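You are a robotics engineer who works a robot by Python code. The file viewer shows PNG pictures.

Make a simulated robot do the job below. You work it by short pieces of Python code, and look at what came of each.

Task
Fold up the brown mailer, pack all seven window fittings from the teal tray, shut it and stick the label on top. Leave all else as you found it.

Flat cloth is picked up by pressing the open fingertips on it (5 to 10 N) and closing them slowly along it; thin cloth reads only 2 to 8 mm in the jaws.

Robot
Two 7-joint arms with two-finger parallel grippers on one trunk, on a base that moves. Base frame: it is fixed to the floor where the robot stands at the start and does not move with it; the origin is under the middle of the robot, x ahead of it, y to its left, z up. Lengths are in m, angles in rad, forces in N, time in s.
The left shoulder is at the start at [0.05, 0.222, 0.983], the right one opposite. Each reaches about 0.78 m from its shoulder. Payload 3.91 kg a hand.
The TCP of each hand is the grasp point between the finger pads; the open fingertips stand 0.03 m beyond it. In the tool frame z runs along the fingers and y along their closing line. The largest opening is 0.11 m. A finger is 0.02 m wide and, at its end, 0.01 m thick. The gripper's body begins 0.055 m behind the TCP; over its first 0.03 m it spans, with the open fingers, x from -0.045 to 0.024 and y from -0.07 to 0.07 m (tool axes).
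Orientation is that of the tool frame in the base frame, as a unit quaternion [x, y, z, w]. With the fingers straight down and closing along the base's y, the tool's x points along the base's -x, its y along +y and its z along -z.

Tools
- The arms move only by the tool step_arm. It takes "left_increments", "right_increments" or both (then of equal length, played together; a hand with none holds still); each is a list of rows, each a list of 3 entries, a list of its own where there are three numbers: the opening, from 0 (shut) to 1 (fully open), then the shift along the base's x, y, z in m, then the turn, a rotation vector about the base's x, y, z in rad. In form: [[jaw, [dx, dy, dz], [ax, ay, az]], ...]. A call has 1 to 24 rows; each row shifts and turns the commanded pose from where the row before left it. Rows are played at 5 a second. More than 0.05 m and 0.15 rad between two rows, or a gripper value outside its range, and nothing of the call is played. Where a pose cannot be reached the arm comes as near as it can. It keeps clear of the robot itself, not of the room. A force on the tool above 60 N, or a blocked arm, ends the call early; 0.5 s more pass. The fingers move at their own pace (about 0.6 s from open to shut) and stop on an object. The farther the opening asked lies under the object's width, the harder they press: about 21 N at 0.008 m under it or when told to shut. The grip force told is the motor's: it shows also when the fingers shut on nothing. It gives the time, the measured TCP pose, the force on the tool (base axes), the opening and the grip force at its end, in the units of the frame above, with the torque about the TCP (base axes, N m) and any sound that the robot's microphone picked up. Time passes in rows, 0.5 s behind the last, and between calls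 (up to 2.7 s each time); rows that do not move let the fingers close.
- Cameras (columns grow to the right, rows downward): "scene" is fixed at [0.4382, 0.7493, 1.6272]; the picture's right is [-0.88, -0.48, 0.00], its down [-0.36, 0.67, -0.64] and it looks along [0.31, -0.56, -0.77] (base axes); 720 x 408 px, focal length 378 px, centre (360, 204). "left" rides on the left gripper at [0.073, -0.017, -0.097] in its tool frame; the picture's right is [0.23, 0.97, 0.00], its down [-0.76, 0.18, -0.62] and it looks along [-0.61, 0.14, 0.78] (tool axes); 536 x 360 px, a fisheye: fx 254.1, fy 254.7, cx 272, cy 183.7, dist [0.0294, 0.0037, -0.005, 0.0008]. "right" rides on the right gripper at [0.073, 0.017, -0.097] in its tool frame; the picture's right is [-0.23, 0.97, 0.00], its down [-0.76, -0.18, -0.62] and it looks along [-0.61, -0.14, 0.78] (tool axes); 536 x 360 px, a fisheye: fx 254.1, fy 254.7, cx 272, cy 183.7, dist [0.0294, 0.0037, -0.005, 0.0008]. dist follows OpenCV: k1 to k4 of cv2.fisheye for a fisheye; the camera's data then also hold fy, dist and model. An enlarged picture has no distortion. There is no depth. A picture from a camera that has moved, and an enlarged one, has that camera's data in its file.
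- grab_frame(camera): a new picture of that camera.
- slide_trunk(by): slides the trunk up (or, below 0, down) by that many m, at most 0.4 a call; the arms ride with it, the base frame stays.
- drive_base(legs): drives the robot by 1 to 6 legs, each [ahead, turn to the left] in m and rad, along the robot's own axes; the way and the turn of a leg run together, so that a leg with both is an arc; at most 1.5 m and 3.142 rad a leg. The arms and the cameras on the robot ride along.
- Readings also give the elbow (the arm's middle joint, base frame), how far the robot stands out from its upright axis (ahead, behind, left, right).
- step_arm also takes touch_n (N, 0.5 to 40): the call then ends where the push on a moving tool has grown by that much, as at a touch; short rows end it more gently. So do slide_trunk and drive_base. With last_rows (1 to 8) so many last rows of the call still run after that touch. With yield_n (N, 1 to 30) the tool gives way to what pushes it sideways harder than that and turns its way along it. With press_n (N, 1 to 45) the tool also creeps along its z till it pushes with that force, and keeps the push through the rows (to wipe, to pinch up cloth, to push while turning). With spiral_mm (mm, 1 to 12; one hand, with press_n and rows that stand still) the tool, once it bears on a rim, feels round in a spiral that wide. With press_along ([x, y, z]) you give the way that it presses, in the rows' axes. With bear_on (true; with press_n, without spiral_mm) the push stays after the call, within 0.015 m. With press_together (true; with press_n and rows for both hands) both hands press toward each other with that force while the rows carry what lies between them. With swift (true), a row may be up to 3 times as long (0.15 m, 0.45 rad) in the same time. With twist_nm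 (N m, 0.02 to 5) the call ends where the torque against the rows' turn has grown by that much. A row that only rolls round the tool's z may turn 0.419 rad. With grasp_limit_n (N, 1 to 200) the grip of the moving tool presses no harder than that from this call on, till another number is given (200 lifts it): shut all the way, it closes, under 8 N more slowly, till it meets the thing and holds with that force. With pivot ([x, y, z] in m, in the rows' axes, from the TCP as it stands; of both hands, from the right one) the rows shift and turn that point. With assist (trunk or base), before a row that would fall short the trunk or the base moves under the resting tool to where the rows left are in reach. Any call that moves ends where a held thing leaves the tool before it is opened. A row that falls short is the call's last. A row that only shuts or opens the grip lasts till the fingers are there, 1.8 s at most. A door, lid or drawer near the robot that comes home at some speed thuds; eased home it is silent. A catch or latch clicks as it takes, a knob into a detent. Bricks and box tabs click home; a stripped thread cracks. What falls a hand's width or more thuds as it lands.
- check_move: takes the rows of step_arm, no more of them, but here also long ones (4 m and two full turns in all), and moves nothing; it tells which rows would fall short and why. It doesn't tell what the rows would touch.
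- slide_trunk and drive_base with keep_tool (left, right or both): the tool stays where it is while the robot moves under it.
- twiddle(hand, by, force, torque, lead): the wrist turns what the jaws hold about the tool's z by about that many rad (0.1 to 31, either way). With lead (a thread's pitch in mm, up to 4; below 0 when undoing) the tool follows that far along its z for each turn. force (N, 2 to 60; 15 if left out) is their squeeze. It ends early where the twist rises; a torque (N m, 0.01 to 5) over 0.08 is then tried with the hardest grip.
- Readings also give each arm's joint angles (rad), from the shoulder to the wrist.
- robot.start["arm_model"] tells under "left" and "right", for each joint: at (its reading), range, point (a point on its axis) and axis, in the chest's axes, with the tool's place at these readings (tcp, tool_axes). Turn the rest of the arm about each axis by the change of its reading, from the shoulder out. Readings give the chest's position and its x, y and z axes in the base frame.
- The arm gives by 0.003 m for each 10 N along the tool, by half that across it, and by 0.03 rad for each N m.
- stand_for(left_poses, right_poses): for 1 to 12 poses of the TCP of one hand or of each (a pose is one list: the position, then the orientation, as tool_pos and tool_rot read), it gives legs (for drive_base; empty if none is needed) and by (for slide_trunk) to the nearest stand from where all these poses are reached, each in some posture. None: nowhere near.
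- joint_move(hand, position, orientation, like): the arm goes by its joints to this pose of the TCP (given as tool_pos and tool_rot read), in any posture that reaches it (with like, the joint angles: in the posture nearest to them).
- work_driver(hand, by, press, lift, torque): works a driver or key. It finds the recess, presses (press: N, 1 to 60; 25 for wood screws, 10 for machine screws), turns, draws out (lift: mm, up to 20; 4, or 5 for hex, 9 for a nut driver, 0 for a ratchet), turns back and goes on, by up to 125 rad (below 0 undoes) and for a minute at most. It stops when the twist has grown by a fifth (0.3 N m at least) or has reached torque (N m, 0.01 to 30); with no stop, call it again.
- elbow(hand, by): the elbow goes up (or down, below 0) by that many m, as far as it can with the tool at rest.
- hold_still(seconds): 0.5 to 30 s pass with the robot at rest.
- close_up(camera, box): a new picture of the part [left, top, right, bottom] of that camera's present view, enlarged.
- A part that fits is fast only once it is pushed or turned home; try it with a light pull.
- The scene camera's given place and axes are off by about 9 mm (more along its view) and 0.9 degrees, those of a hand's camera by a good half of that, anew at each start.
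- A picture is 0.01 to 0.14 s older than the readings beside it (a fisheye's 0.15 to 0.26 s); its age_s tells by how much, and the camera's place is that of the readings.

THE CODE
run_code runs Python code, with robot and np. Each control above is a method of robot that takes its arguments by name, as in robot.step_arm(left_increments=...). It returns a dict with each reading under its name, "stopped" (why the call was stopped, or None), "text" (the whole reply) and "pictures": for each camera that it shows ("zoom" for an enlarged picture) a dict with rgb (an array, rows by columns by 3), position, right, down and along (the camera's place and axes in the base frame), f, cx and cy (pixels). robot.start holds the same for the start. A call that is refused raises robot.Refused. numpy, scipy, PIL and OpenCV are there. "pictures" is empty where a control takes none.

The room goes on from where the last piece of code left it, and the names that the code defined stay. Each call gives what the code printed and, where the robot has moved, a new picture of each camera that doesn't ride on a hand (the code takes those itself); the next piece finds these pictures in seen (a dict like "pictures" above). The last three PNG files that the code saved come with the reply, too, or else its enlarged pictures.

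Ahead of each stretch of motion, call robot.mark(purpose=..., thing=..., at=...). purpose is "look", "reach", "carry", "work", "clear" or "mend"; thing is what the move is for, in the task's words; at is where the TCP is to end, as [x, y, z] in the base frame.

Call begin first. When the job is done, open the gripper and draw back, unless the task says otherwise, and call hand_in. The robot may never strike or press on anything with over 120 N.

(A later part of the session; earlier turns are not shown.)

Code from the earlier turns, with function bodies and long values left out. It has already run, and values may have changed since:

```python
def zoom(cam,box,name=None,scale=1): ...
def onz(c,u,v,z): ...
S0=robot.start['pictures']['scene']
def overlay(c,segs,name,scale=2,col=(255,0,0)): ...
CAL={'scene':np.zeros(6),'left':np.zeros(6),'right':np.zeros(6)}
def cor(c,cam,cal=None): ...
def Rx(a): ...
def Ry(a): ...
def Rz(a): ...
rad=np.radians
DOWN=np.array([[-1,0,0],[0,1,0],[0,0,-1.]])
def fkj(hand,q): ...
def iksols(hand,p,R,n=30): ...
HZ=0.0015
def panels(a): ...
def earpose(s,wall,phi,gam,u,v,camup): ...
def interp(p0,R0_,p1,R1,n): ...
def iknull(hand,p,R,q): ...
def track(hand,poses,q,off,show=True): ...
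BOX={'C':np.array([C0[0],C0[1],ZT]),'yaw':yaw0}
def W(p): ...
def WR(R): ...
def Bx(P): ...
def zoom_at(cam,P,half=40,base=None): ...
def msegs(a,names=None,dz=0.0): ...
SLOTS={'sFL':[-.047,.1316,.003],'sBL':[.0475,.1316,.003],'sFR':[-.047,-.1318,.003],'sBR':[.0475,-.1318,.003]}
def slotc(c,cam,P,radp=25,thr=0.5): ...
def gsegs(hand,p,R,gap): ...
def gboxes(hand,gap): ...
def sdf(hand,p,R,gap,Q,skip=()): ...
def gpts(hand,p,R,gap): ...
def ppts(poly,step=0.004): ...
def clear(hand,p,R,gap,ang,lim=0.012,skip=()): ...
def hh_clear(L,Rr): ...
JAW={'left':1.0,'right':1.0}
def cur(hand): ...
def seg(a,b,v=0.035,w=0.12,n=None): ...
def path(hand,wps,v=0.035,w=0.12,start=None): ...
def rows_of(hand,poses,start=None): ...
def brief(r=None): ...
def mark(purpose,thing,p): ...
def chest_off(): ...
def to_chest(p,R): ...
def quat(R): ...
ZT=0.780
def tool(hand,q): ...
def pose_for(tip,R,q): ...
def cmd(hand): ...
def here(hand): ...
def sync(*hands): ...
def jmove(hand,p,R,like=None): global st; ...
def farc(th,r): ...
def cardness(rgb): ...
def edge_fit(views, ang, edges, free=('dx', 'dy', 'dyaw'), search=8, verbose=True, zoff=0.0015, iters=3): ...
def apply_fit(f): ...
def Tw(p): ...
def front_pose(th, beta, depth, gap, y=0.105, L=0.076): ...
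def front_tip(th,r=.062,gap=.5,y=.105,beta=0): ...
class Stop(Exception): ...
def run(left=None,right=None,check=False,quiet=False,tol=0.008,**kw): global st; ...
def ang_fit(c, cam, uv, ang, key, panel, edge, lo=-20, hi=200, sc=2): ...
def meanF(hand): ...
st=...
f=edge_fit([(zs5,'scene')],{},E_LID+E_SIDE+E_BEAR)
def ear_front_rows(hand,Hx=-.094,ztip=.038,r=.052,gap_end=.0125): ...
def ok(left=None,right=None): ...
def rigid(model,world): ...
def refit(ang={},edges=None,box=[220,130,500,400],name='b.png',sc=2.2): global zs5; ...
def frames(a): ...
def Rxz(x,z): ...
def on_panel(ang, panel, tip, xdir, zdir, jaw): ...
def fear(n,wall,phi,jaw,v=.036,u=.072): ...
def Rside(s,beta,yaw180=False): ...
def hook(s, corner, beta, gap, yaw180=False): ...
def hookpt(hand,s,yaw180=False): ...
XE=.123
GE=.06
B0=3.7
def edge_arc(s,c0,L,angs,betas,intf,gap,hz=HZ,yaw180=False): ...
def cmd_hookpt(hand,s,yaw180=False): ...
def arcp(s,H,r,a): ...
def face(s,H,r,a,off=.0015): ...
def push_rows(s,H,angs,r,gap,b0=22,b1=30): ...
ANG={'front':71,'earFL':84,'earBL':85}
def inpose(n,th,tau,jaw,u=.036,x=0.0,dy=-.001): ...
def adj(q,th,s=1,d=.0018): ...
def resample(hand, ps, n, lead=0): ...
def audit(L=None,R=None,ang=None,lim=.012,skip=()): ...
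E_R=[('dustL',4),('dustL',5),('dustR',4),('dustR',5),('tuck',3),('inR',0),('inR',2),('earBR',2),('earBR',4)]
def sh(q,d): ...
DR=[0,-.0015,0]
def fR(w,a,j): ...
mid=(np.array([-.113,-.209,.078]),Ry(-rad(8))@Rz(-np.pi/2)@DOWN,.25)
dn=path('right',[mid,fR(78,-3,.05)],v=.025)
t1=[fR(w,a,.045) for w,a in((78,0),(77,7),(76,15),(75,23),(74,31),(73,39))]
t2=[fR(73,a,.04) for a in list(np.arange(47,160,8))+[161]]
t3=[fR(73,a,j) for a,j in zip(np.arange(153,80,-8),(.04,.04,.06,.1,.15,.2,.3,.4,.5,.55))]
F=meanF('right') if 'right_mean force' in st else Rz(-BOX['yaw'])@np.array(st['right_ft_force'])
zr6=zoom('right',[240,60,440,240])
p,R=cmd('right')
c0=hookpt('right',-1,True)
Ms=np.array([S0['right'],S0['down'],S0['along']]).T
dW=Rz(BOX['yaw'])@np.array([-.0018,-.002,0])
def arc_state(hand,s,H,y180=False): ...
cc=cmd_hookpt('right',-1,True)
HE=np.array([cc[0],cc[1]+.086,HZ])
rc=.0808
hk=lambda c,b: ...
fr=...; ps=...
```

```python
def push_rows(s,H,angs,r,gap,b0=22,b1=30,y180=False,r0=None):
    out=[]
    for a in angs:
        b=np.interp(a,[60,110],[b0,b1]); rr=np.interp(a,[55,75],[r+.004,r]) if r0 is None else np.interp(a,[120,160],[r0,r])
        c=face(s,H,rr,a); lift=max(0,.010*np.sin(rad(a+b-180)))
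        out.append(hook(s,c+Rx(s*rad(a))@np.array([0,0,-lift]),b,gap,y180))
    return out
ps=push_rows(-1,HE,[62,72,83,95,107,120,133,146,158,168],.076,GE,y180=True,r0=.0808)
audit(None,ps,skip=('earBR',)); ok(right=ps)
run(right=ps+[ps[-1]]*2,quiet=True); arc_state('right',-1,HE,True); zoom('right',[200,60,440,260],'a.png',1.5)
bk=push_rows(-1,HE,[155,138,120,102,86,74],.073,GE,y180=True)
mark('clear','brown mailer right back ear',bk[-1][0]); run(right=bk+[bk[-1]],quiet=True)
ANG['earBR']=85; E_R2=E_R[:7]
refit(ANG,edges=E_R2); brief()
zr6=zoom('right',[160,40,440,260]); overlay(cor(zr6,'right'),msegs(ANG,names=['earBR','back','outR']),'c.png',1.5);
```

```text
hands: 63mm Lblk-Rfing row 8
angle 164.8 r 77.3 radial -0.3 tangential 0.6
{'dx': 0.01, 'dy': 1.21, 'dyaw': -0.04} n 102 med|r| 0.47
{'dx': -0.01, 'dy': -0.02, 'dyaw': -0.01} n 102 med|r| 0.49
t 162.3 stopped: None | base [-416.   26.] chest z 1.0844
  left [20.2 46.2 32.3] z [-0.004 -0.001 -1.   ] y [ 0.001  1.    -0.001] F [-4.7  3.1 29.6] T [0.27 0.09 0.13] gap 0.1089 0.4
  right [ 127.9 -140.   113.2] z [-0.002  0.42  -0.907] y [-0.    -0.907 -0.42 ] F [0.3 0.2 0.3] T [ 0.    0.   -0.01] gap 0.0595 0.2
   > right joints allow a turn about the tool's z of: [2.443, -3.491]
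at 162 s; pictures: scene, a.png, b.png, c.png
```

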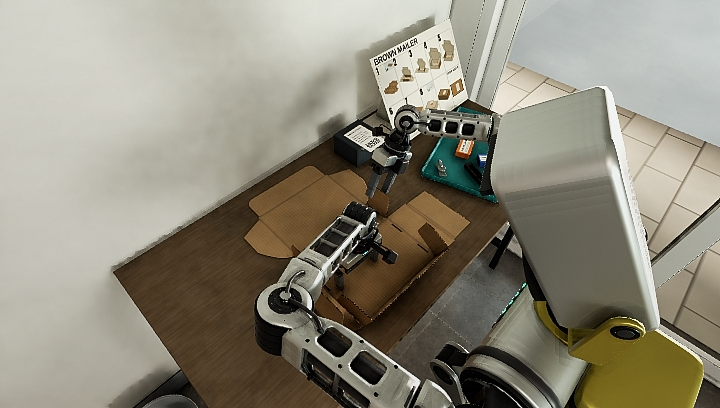

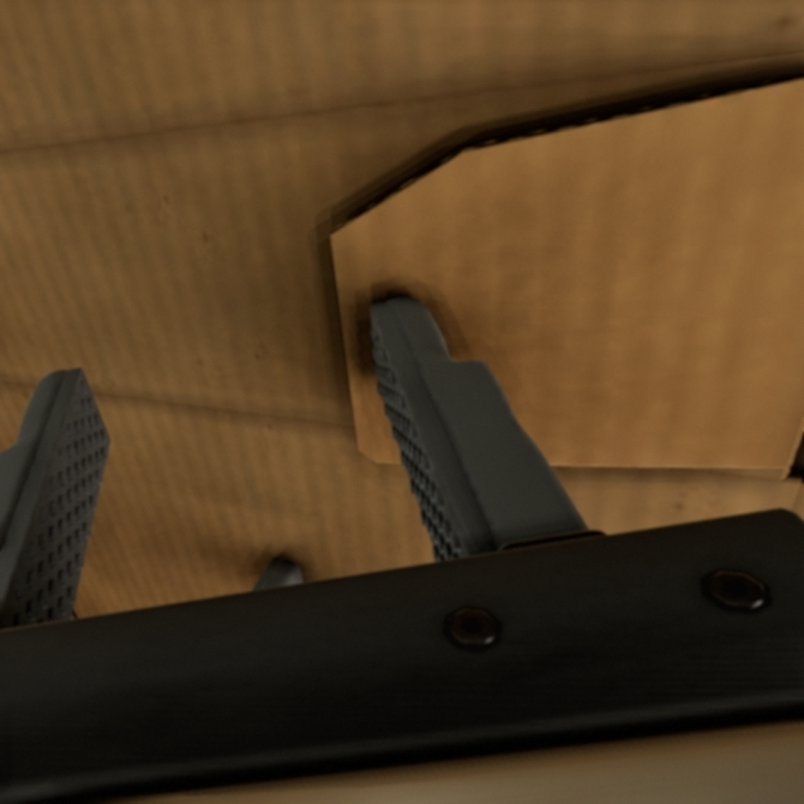

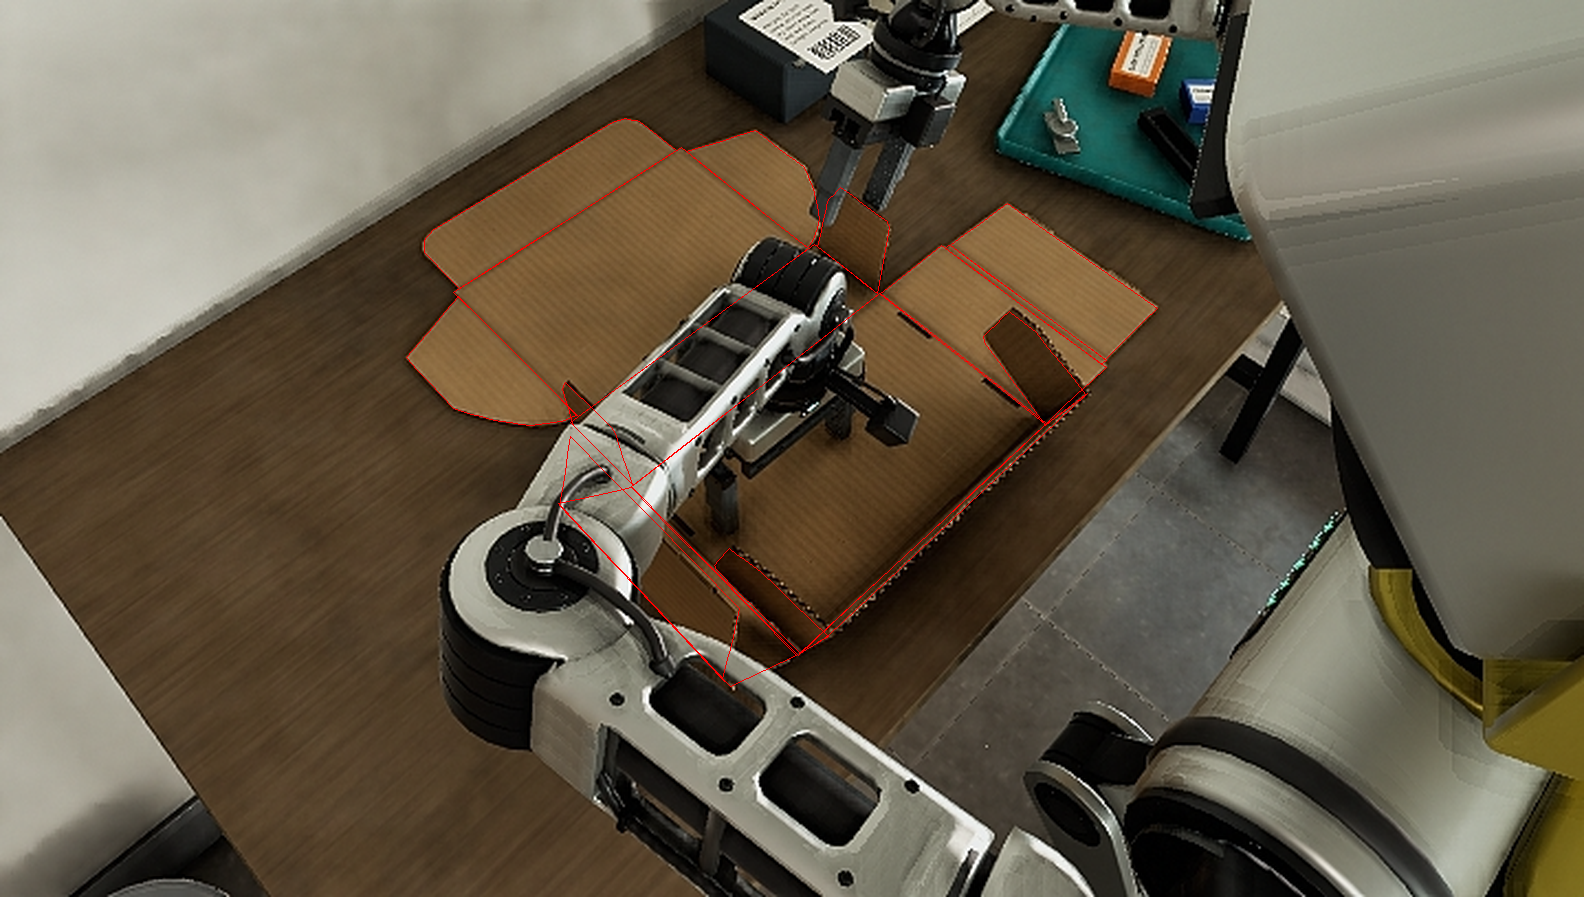

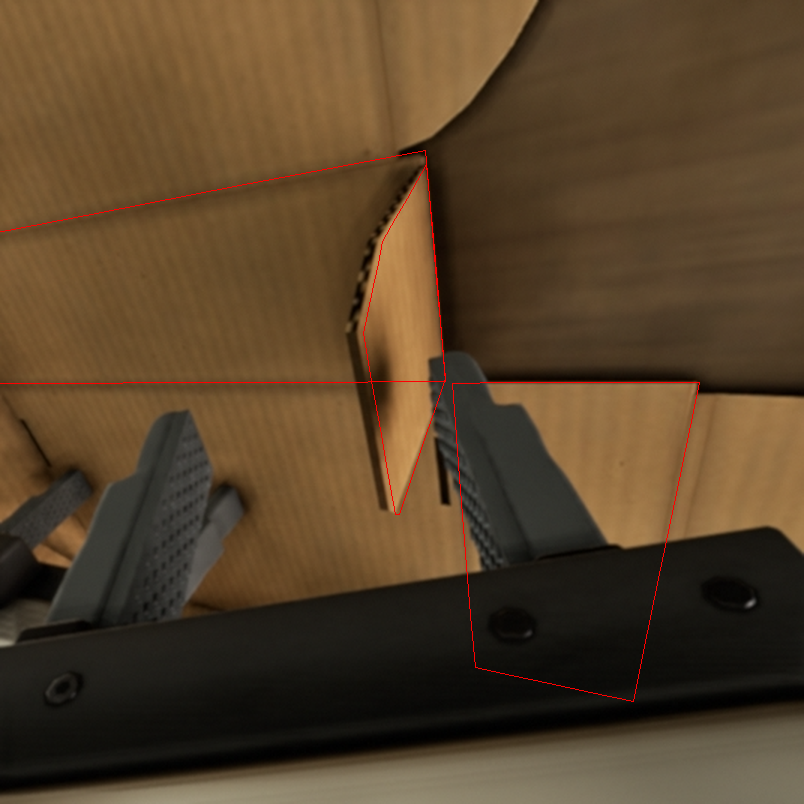

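```python
def backgrip(wall,psi,jaw,phi=89,pv=(.056,.066),beyond=.012,dy=.001):
    d=np.array([np.sin(rad(psi)),np.cos(rad(psi))]); tip=np.array(pv)-beyond*d
    q=on_panel({'back':wall,'earBR':phi},'earBR',[.091+tip[0],-(.1355+tip[1]),HZ],[d[1],d[0],0],[-d[0],d[1],0],jaw)
    return sh(q,[0,dy,0])
PS0=13
g=backgrip(0,PS0,.3); print(g, hook(-1,[XE,-.2,0],0,GE,True)[1])
raise_seq=[(3,13),(8,13),(14,13),(21,13),(28,13),(35,13),(42,13),(49,14),(56,17),(63,21),(70,26),(77,31),(83,36),(88,40)]
rs=[backgrip(w,ps_,0) for w,ps_ in raise_seq]
audit(None,rs,ang=[{**ANG,'back':w,'earBR':89} for w,_ in raise_seq],skip=('earBR',))
for ps_ in (45,40,35,32):
    q=backgrip(90,ps_,.03); print(ps_,np.round(q[0]*1000),[ (f,clear('right',q[0],q[1],.003,{**ANG,'back':90,'front':f},lim=.02,skip=('earBR',))) for f in(71,90)])
print('L vs lid',clear('left',*cur('left'),.11,{**ANG,'back':91},lim=.03))
pre=path('right',[backgrip(0,PS0,.4,beyond=-.005),g],v=.02)
ok(right=pre+rs)
```

```text
(array([ 0.151, -0.136,  0.085]), array([[ 0.9744,  0.    , -0.225 ],
       [ 0.0039, -0.9998,  0.017 ],
       [-0.2249, -0.0175, -0.9742]]), 0.3) [[ 1. -0.  0.]
 [-0. -1.  0.]
 [ 0.  0. -1.]]
 row 11 L [] R ['earFR:blk:9']
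 row 12 L [] R ['earFR:blk:2']
 row 13 L [] R ['earFR:blk:-2']
 hands: 66mm Lcar-Rrail row 9
45 [  12. -136.   70.] [(71, ['earFR:blk:0']), (90, ['earFR:fing:9'])]
40 [  11. -136.   69.] [(71, ['earFR:blk:-6']), (90, ['front:blk:12', 'earFR:blk:2'])]
35 [  10. -136.   68.] [(71, ['earFR:blk:-12']), (90, ['front:blk:2', 'earFR:blk:-5'])]
32 [  10. -136.   67.] [(71, ['front:blk:13', 'earFR:blk:-12']), (90, ['front:blk:-3', 'earFR:blk:-9'])]
L vs lid ['floor:tip:-1', 'back:blk:29', 'lid:blk:20', 'tuck:wr:24', 'earBL:car:22', 'outL:tip:25', 'table:tip:2']
at 162 s; pictures: scene
```

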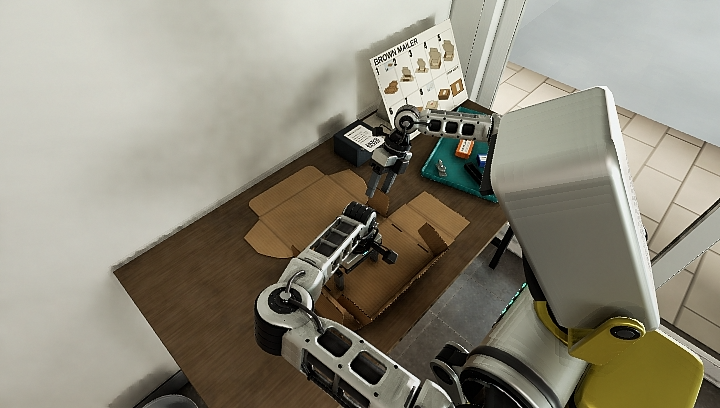

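```python
mark('reach','brown mailer right back ear',g[0]); run(right=pre+[backgrip(0,PS0,0)]*3,grasp_limit_n=200)
mark('work','brown mailer back wall',rs[-1][0]); run(right=rs[:7]+[rs[6]]*2); print(meanF('right'))
E_S=[('inR',0),('inR',2),('inR',1)]
zs5=zoom('scene',[200,100,500,400]); overlay(cor(zs5,'scene'),msegs({**ANG,'back':42,'earBR':89}),'b.png',2.2);
zoom('right',[160,40,440,260],'a.png',1.5);
```

```text
t 164.5 stopped: None | base [-416.   26.] chest z 1.0844
  left [20.2 46.2 32.3] z [-0.004 -0.001 -1.   ] y [ 0.001  1.    -0.001] F [-4.3  2.4 30.9] T [0.25 0.07 0.1 ] gap 0.1089 1.1
  right [ 150.6 -136.5   84.8] z [-0.225  0.015 -0.974] y [-0.002 -1.    -0.015] F [-0.7 -2.7  0.3] T [-0.2   0.04  0.04] gap 0.0024 20.7
   > left_mean force: [-2.98, 4.24, 30.1]
   > right_mean force: [-0.49, -2.53, 0.29]
   > right joints allow a turn about the tool's z of: [2.618, -3.491]
t 166.4 stopped: None | base [-416.   26.] chest z 1.0797
  left [20.2 46.2 32.3] z [-0.006  0.001 -1.   ] y [0.001 1.    0.001] F [-4.3  3.3 27.6] T [0.19 0.07 0.08] gap 0.1089 1.0
  right [  80.7 -135.9  104.5] z [ 0.488  0.019 -0.872] y [ 0.016 -1.    -0.013] F [ 5.8 -2.1 -4.1] T [-0.21 -0.21 -0.14] gap 0.0024 20.9
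   > left_mean force: [-3.51, 4.41, 28.93]
   > right_mean force: [4.54, -4.19, -4.13]
   > right joints allow a turn about the tool's z of: [1.745, -4.538]
[ 5.5653 -2.6825 -4.13  ]
at 166 s; pictures: scene, b.png, a.png
```

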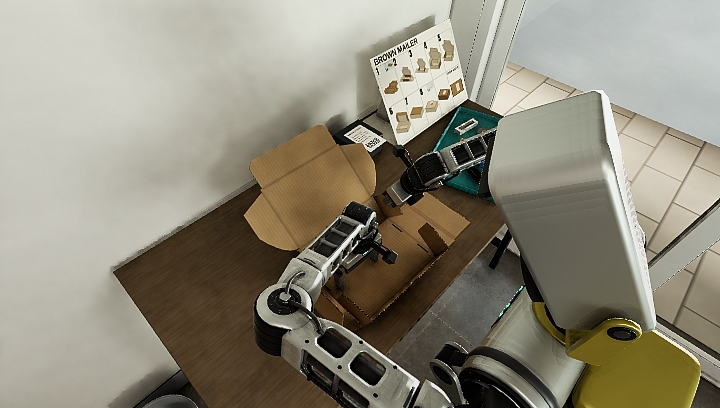

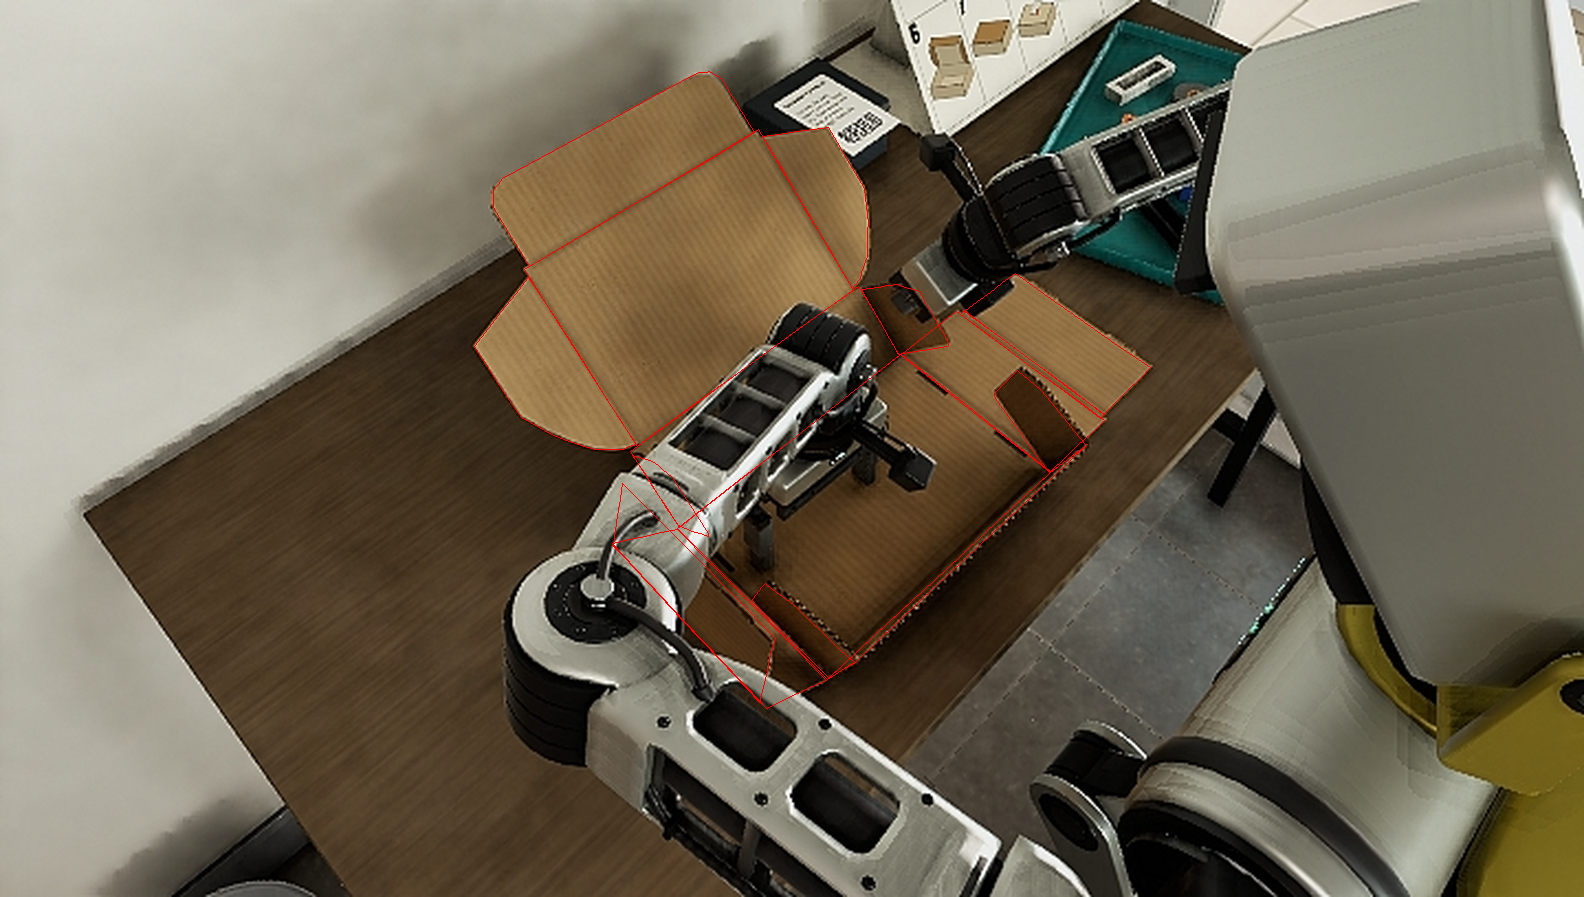

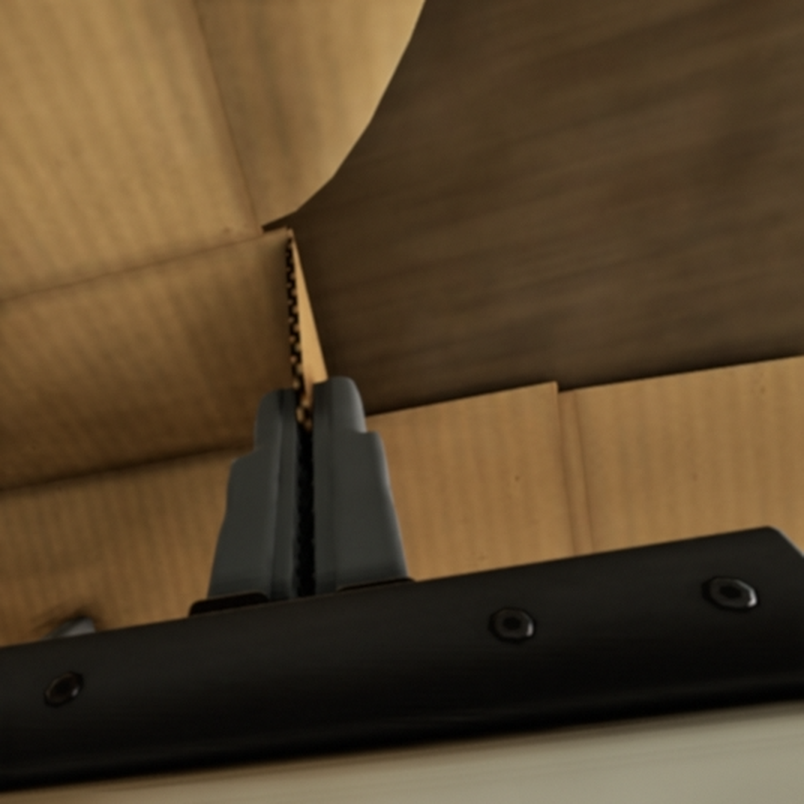

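```python
rs2=[sh(q,[0,0,-.001]) for q in rs[7:13]]
run(right=rs2+[rs2[-1]]*2,grasp_limit_n=14); print(meanF('right'))
zs5=zoom('scene',[200,100,500,400]); overlay(cor(zs5,'scene'),msegs({**ANG,'back':83,'earBR':89}),'b.png',2.2);
zoom('right',[160,40,440,260],'a.png',1.5);
```

```text
t 168.1 stopped: None | base [-416.   26.] chest z 1.085
  left [19.8 46.1 32.3] z [-0.006 -0.001 -1.   ] y [ 0.007  1.    -0.001] F [-4.8  3.3 31.5] T [ 0.25  0.08 -0.05] gap 0.1089 0.6
  right [  21.2 -136.4   81. ] z [ 0.729  0.019 -0.684] y [ 0.018 -1.    -0.009] F [12.5 -4.7  7.4] T [-0.26  0.38 -0.17] gap 0.0029 13.5
   > left_mean force: [-3.73, 4.85, 31.31]
   > right_mean force: [9.87, -8.07, 7.45]
   > right joints allow a turn about the tool's z of: [1.745, -5.236]
[11.7956 -4.8379  7.45  ]
at 168 s; pictures: scene, b.png, a.png
```

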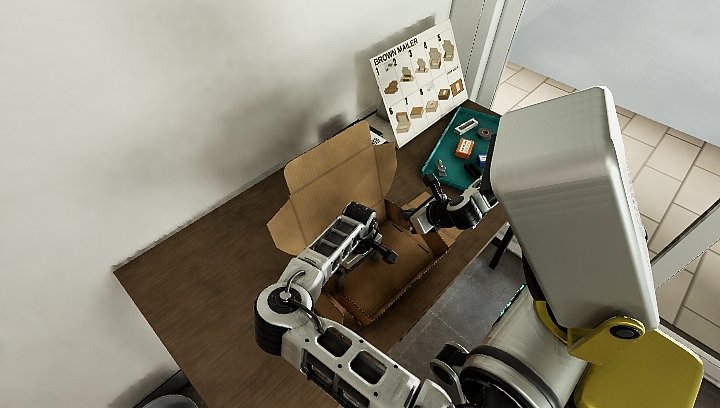

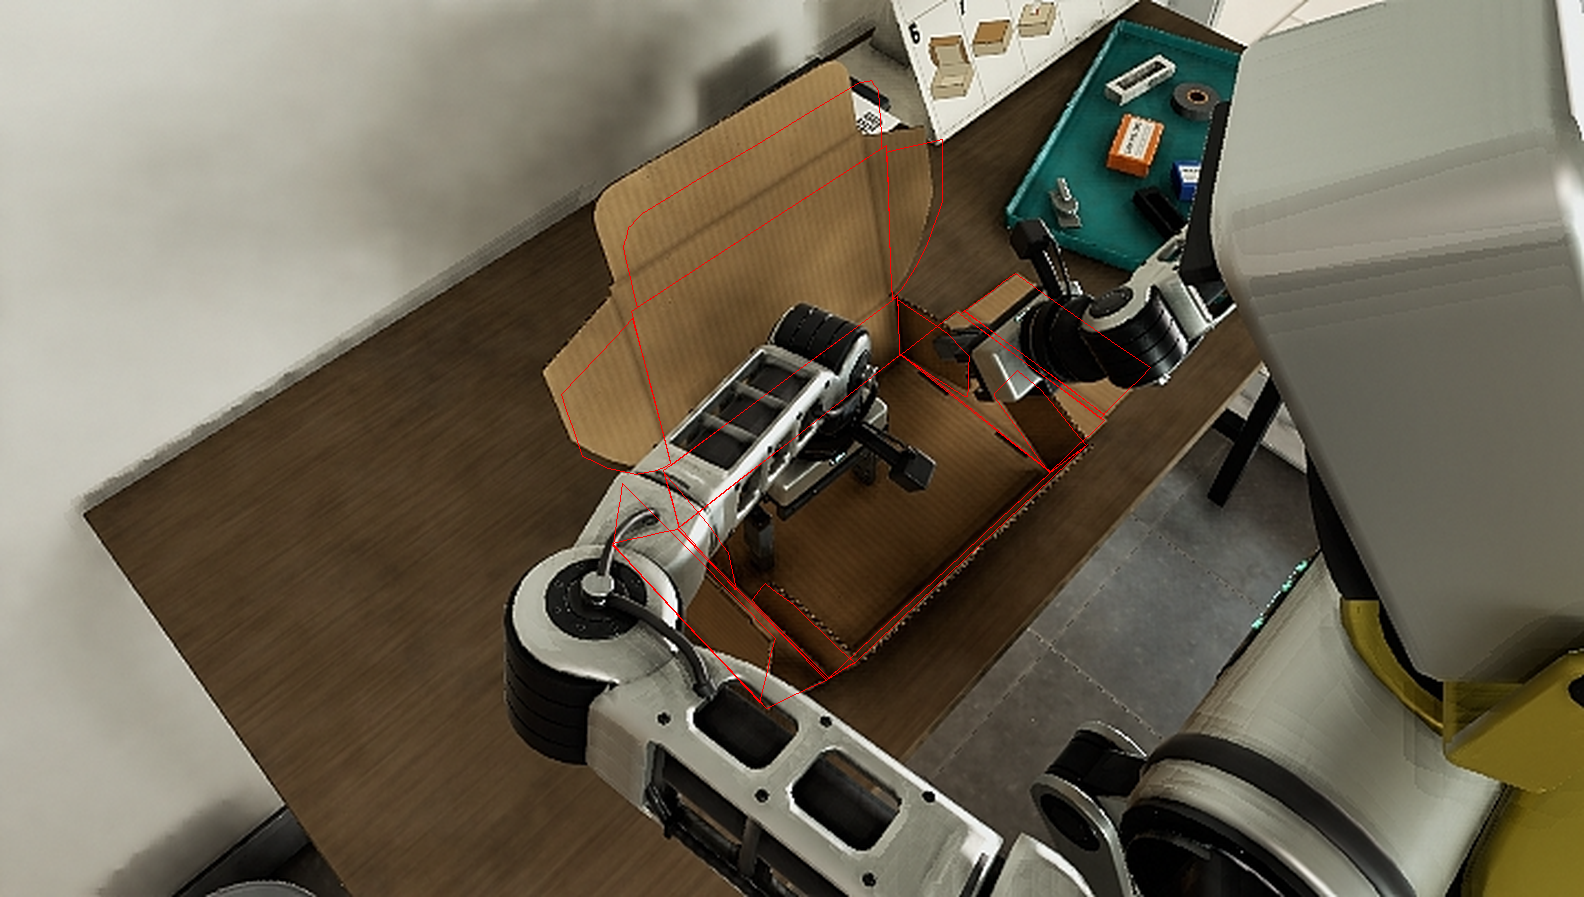

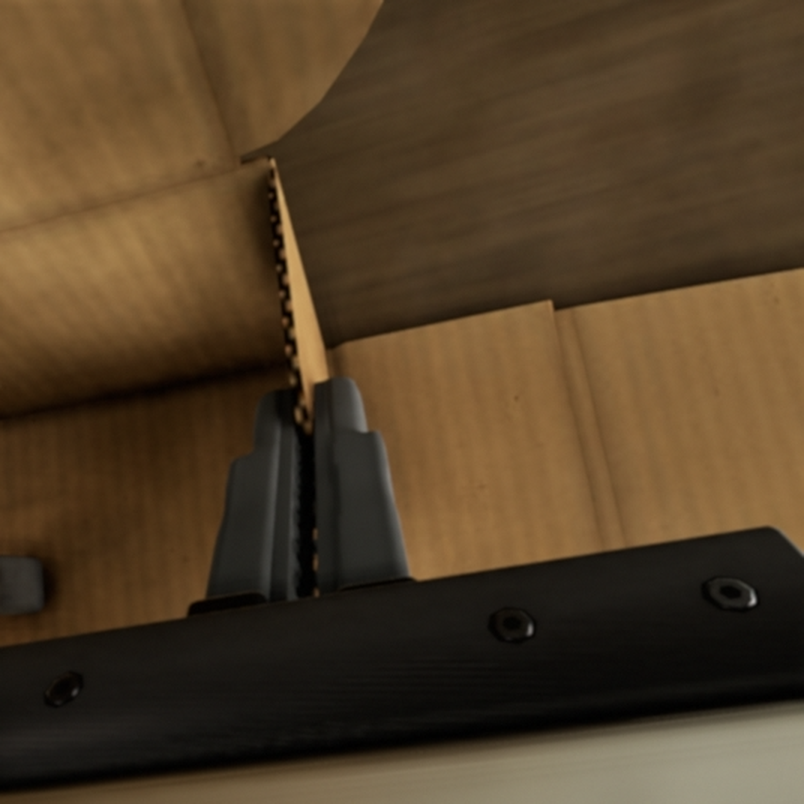

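```python
rs3=[rs2[-1],backgrip(86,38,0),backgrip(89,40,0),backgrip(91,41,0)]
run(right=rs3+[rs3[-1]]*3,grasp_limit_n=8); print(meanF('right'))
zs5=zoom('scene',[200,100,500,400]); f=edge_fit([(zs5,'scene')],{**ANG,'back':88},[('dustL',4),('dustL',5),('dustR',5),('tuck',3)],free=('back',),search=10,zoff=0)
overlay(cor(zs5,'scene'),msegs({**ANG,'back':88+np.degrees(f['back']),'earBR':89,'front':85}),'b.png',2.2)
zs6=zoom('scene',[380,180,490,280]); overlay(cor(zs6,'scene'),msegs({**ANG,'back':88+np.degrees(f['back']),'earBR':89,'front':85}),'a.png',2);
```

```text
t 169.6 stopped: None | base [-416.   26.] chest z 1.0849
  left [19.6 46.8 32.9] z [-0.008  0.001 -1.   ] y [0.017 1.    0.001] F [-6.5  3.  30.8] T [ 0.3   0.1  -0.31] gap 0.1085 0.0
  right [  15.7 -135.4   81.1] z [ 0.737  0.015 -0.676] y [ 0.016 -1.    -0.005] F [17.1 -6.3 25.5] T [-0.28  2.19 -0.22] gap 0.0034 9.3
   > left_mean force: [-5.8, 5.09, 31.62]
   > right_mean force: [14.38, -11.66, 24.67]
   > right joints allow a turn about the tool's z of: [1.396, -5.236]
Traceback (most recent call last):
  File "code73", line 3, in <module>
    run(right=rs3+[rs3[-1]]*3,grasp_limit_n=8); print(meanF('right'))
    ~~~^^^^^^^^^^^^^^^^^^^^^^^^^^^^^^^^^^^^^^^
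  File "code32", line 26, in run
    if bad: brief(); raise Stop(bad)
                     ^^^^^^^^^^^^^^^
Stop: right is 14 mm, 0.04 rad off its aim
at 170 s; pictures: scene
```

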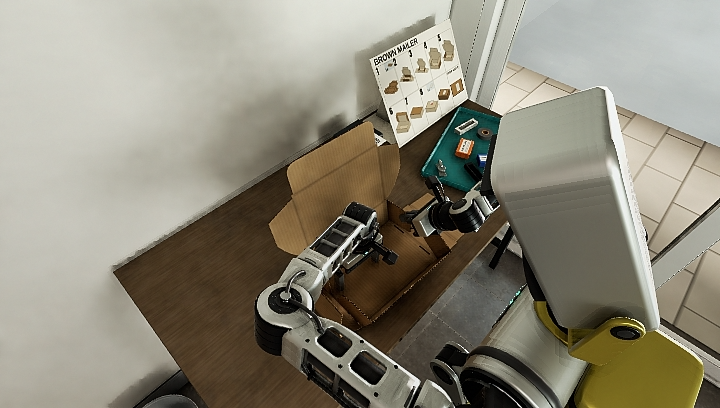

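```python
zs6=zoom('scene',[385,185,475,275],'a.png',2)
zl6=zoom('left',[0,40,200,260],'b.png',2)
zs5=zoom('scene',[200,100,500,400]); overlay(cor(zs5,'scene'),msegs({**ANG,'back':80,'earBR':89}),'c.png',2.2);
```

```text
at 170 s; pictures: a.png, b.png, c.png
```

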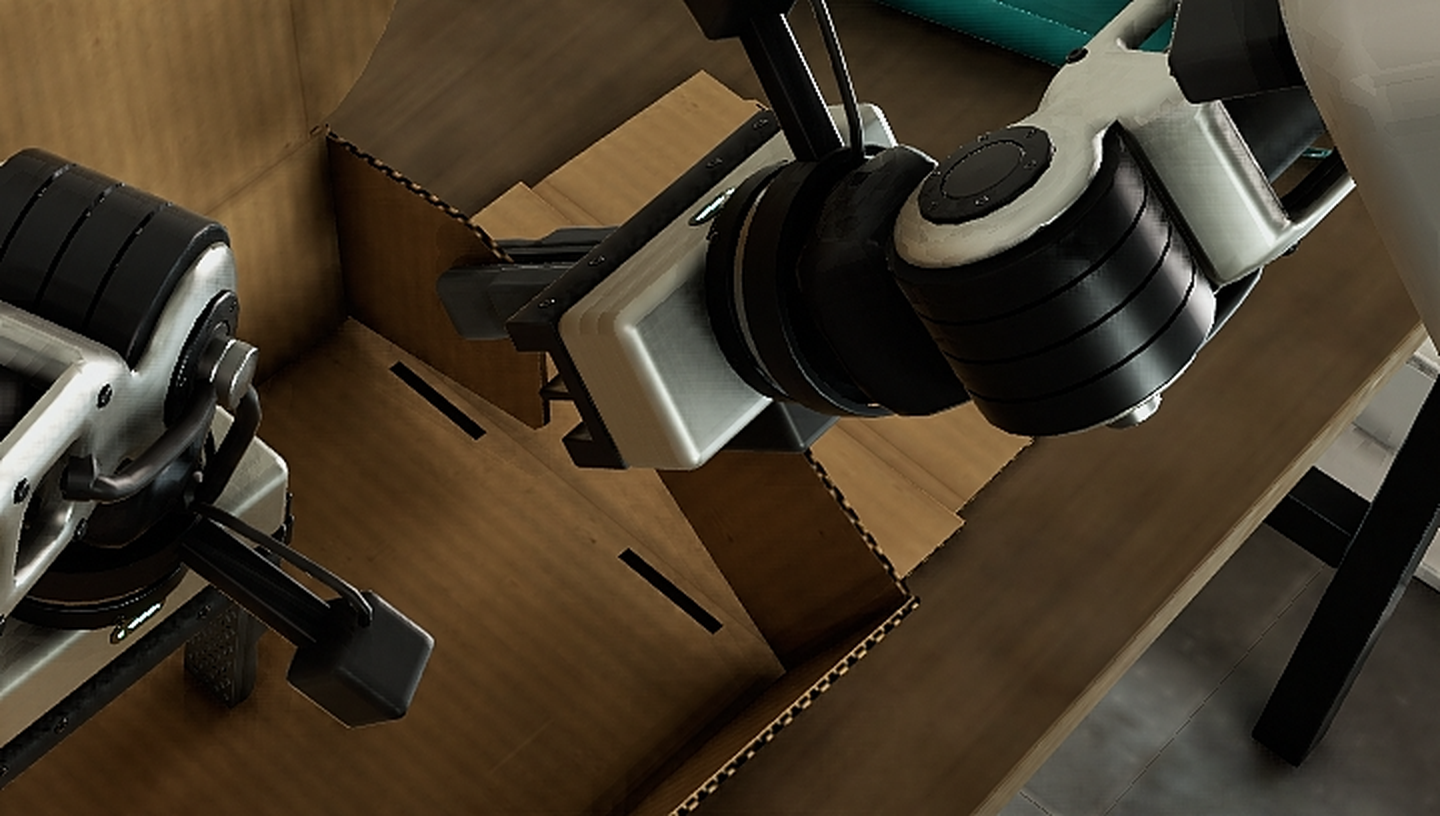

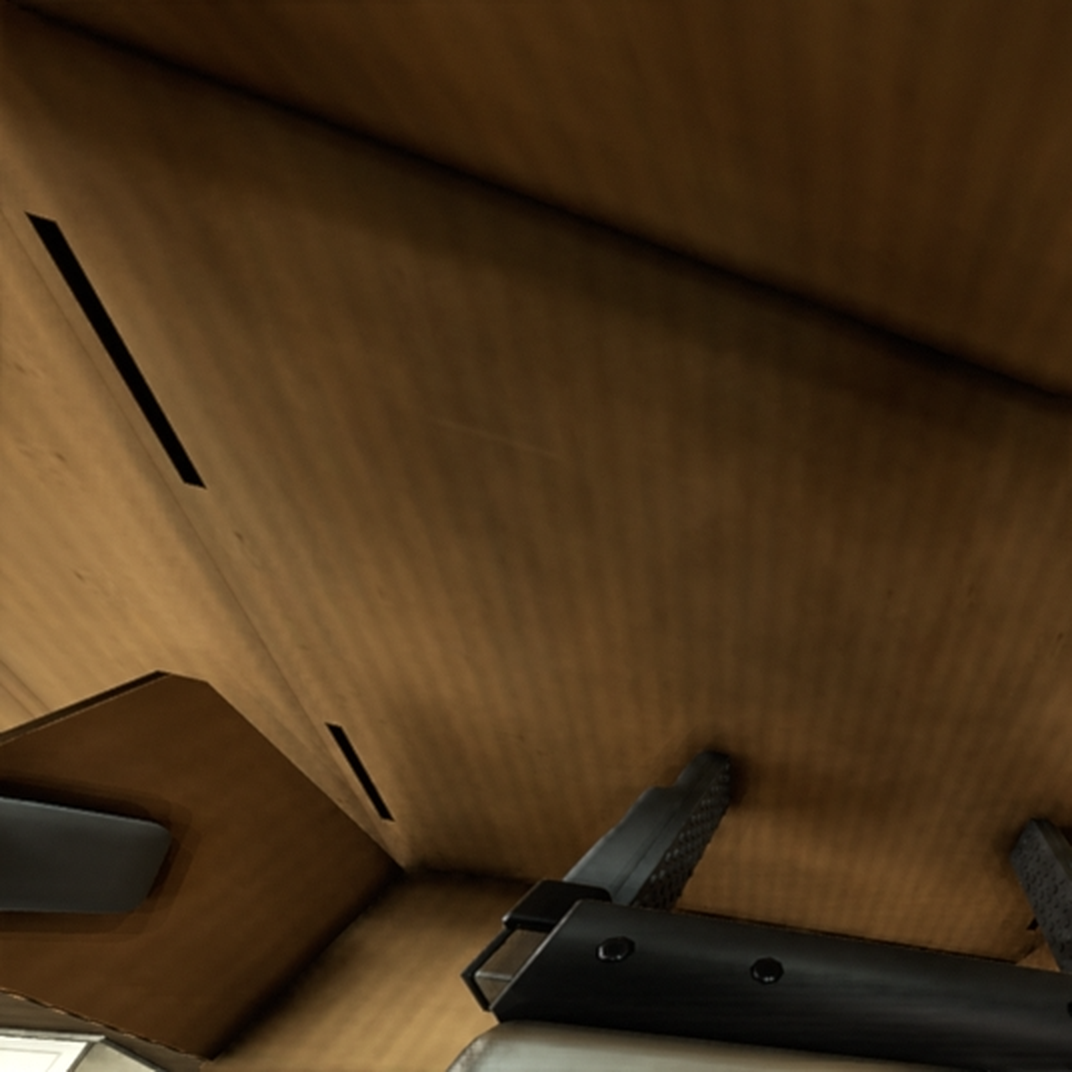

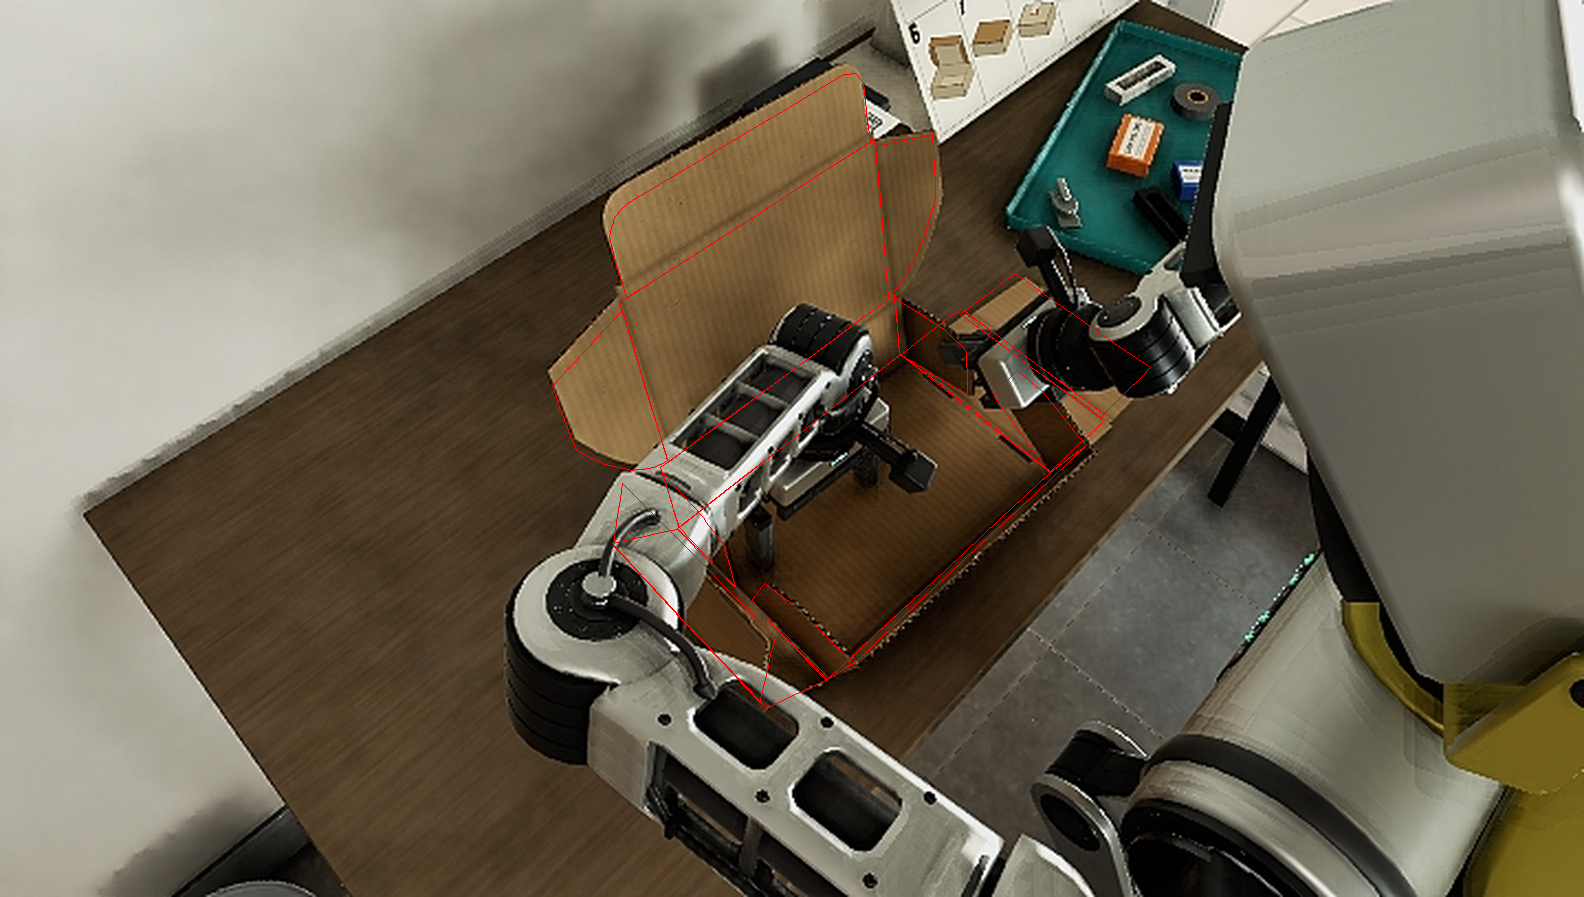

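```python
def refit2(ang,edges,box=[200,100,500,400],free=('dx','dy','dyaw'),apply=True):
    global zs5
    zs5=zoom('scene',box); a=dict(ang)
    for s_ in(7,4):
        f=edge_fit([(zs5,'scene')],a,edges,free=free,search=s_,verbose=(s_==4))
        if apply: apply_fit(f)
        for k in free:
            if k not in('dx','dy','dyaw'): a[k]=a.get(k,0)+np.degrees(f[k])
    return a
def slot_pose(views,keys):
    m=[];w=[]
    for c,cam in views:
        for k in keys:
            b=slotc(c,cam,W(SLOTS[k]))
            if b and b[0]<22 and b[3]>25: m.append(SLOTS[k]); w.append(onz(cor(c,cam),b[1],b[2],ZT+.003)); print(k,cam,np.round(b,1),np.round(Bx(w[-1])*1000,1))
    return m,w
m,w=slot_pose([(zs6,'scene'),(zl6,'left')],['sFR','sBR'])
p,R=cur('right'); piv=p+R@np.array([0,0,.016]); print(piv)
def about(piv,lam,jaw=0):
    R=Ry(-rad(lam-0))@Rxz([1,0,0],[0,-0.0,-1]); R=Rx(rad(1))@R
    return (piv-R@np.array([0,0,.016]),R,jaw)
print(about(piv,47.5)[1],R)
ps=[about(piv+[-.003,0,-.002],47),about(piv+[-.002,0,-.002],43),about(piv+[-.002,0,-.002],39)]
mark('mend','brown mailer back wall',ps[-1][0]); run(right=ps+[ps[-1]]*2,tol=.02); print(meanF('right'))
zs6=zoom('scene',[385,185,475,275],'a.png',1.6); zl6=zoom('left',[0,40,200,260],'b.png',1.5)
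m,w=slot_pose([(zs6,'scene'),(zl6,'left')],['sFR','sBR'])
```

```text
sFR scene [ 12.9 335.5 295.7 403. ] [ -54.7 -132.3    3. ]
sBR scene [ 12.8 219.1 200.5 348. ] [  39.8 -134.1    3. ]
sFR left [  7.5  70.6 195.9 929. ] [ -49.2 -131.     3. ]
sBR left [ 13.7 179.9 385.5 247. ] [  39.6 -133.5    3. ]
[ 0.0275 -0.1352  0.0703]
[[ 0.6756  0.      0.7373]
 [-0.0129 -0.9998  0.0118]
 [ 0.7372 -0.0175 -0.6755]] [[ 0.6756  0.0156  0.7371]
 [ 0.0068 -0.9999  0.0149]
 [ 0.7372 -0.0051 -0.6756]]
t 170.7 stopped: None | base [-416.   26.] chest z 1.0847
  left [19.5 46.8 32.9] z [-0.008  0.001 -1.   ] y [0.017 1.    0.001] F [-7.   4.  28.3] T [ 0.23  0.06 -0.34] gap 0.1085 0.0
  right [  15.6 -136.8   82.9] z [ 0.638  0.016 -0.77 ] y [-0.001 -1.    -0.022] F [ 7.  -3.7 -1.2] T [-0.16 -0.19 -0.25] gap 0.0035 8.9
   > left_mean force: [-5.66, 5.36, 28.88]
   > right_mean force: [5.76, -5.16, -1.72]
   > right joints allow a turn about the tool's z of: [2.094, -5.061]
[ 7.0152 -3.2542 -1.72  ]
sFR scene [ 13.2 335.7 295.9 400. ] [ -54.9 -132.2    3. ]
sBR scene [ 12.8 219.1 200.5 350. ] [  39.8 -134.1    3. ]
sFR left [  7.2  70.9 196.3 914. ] [ -49.2 -131.     3. ]
sBR left [ 13.8 179.8 385.5 248. ] [  39.6 -133.5    3. ]
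at 171 s; pictures: scene, a.png, b.png
```

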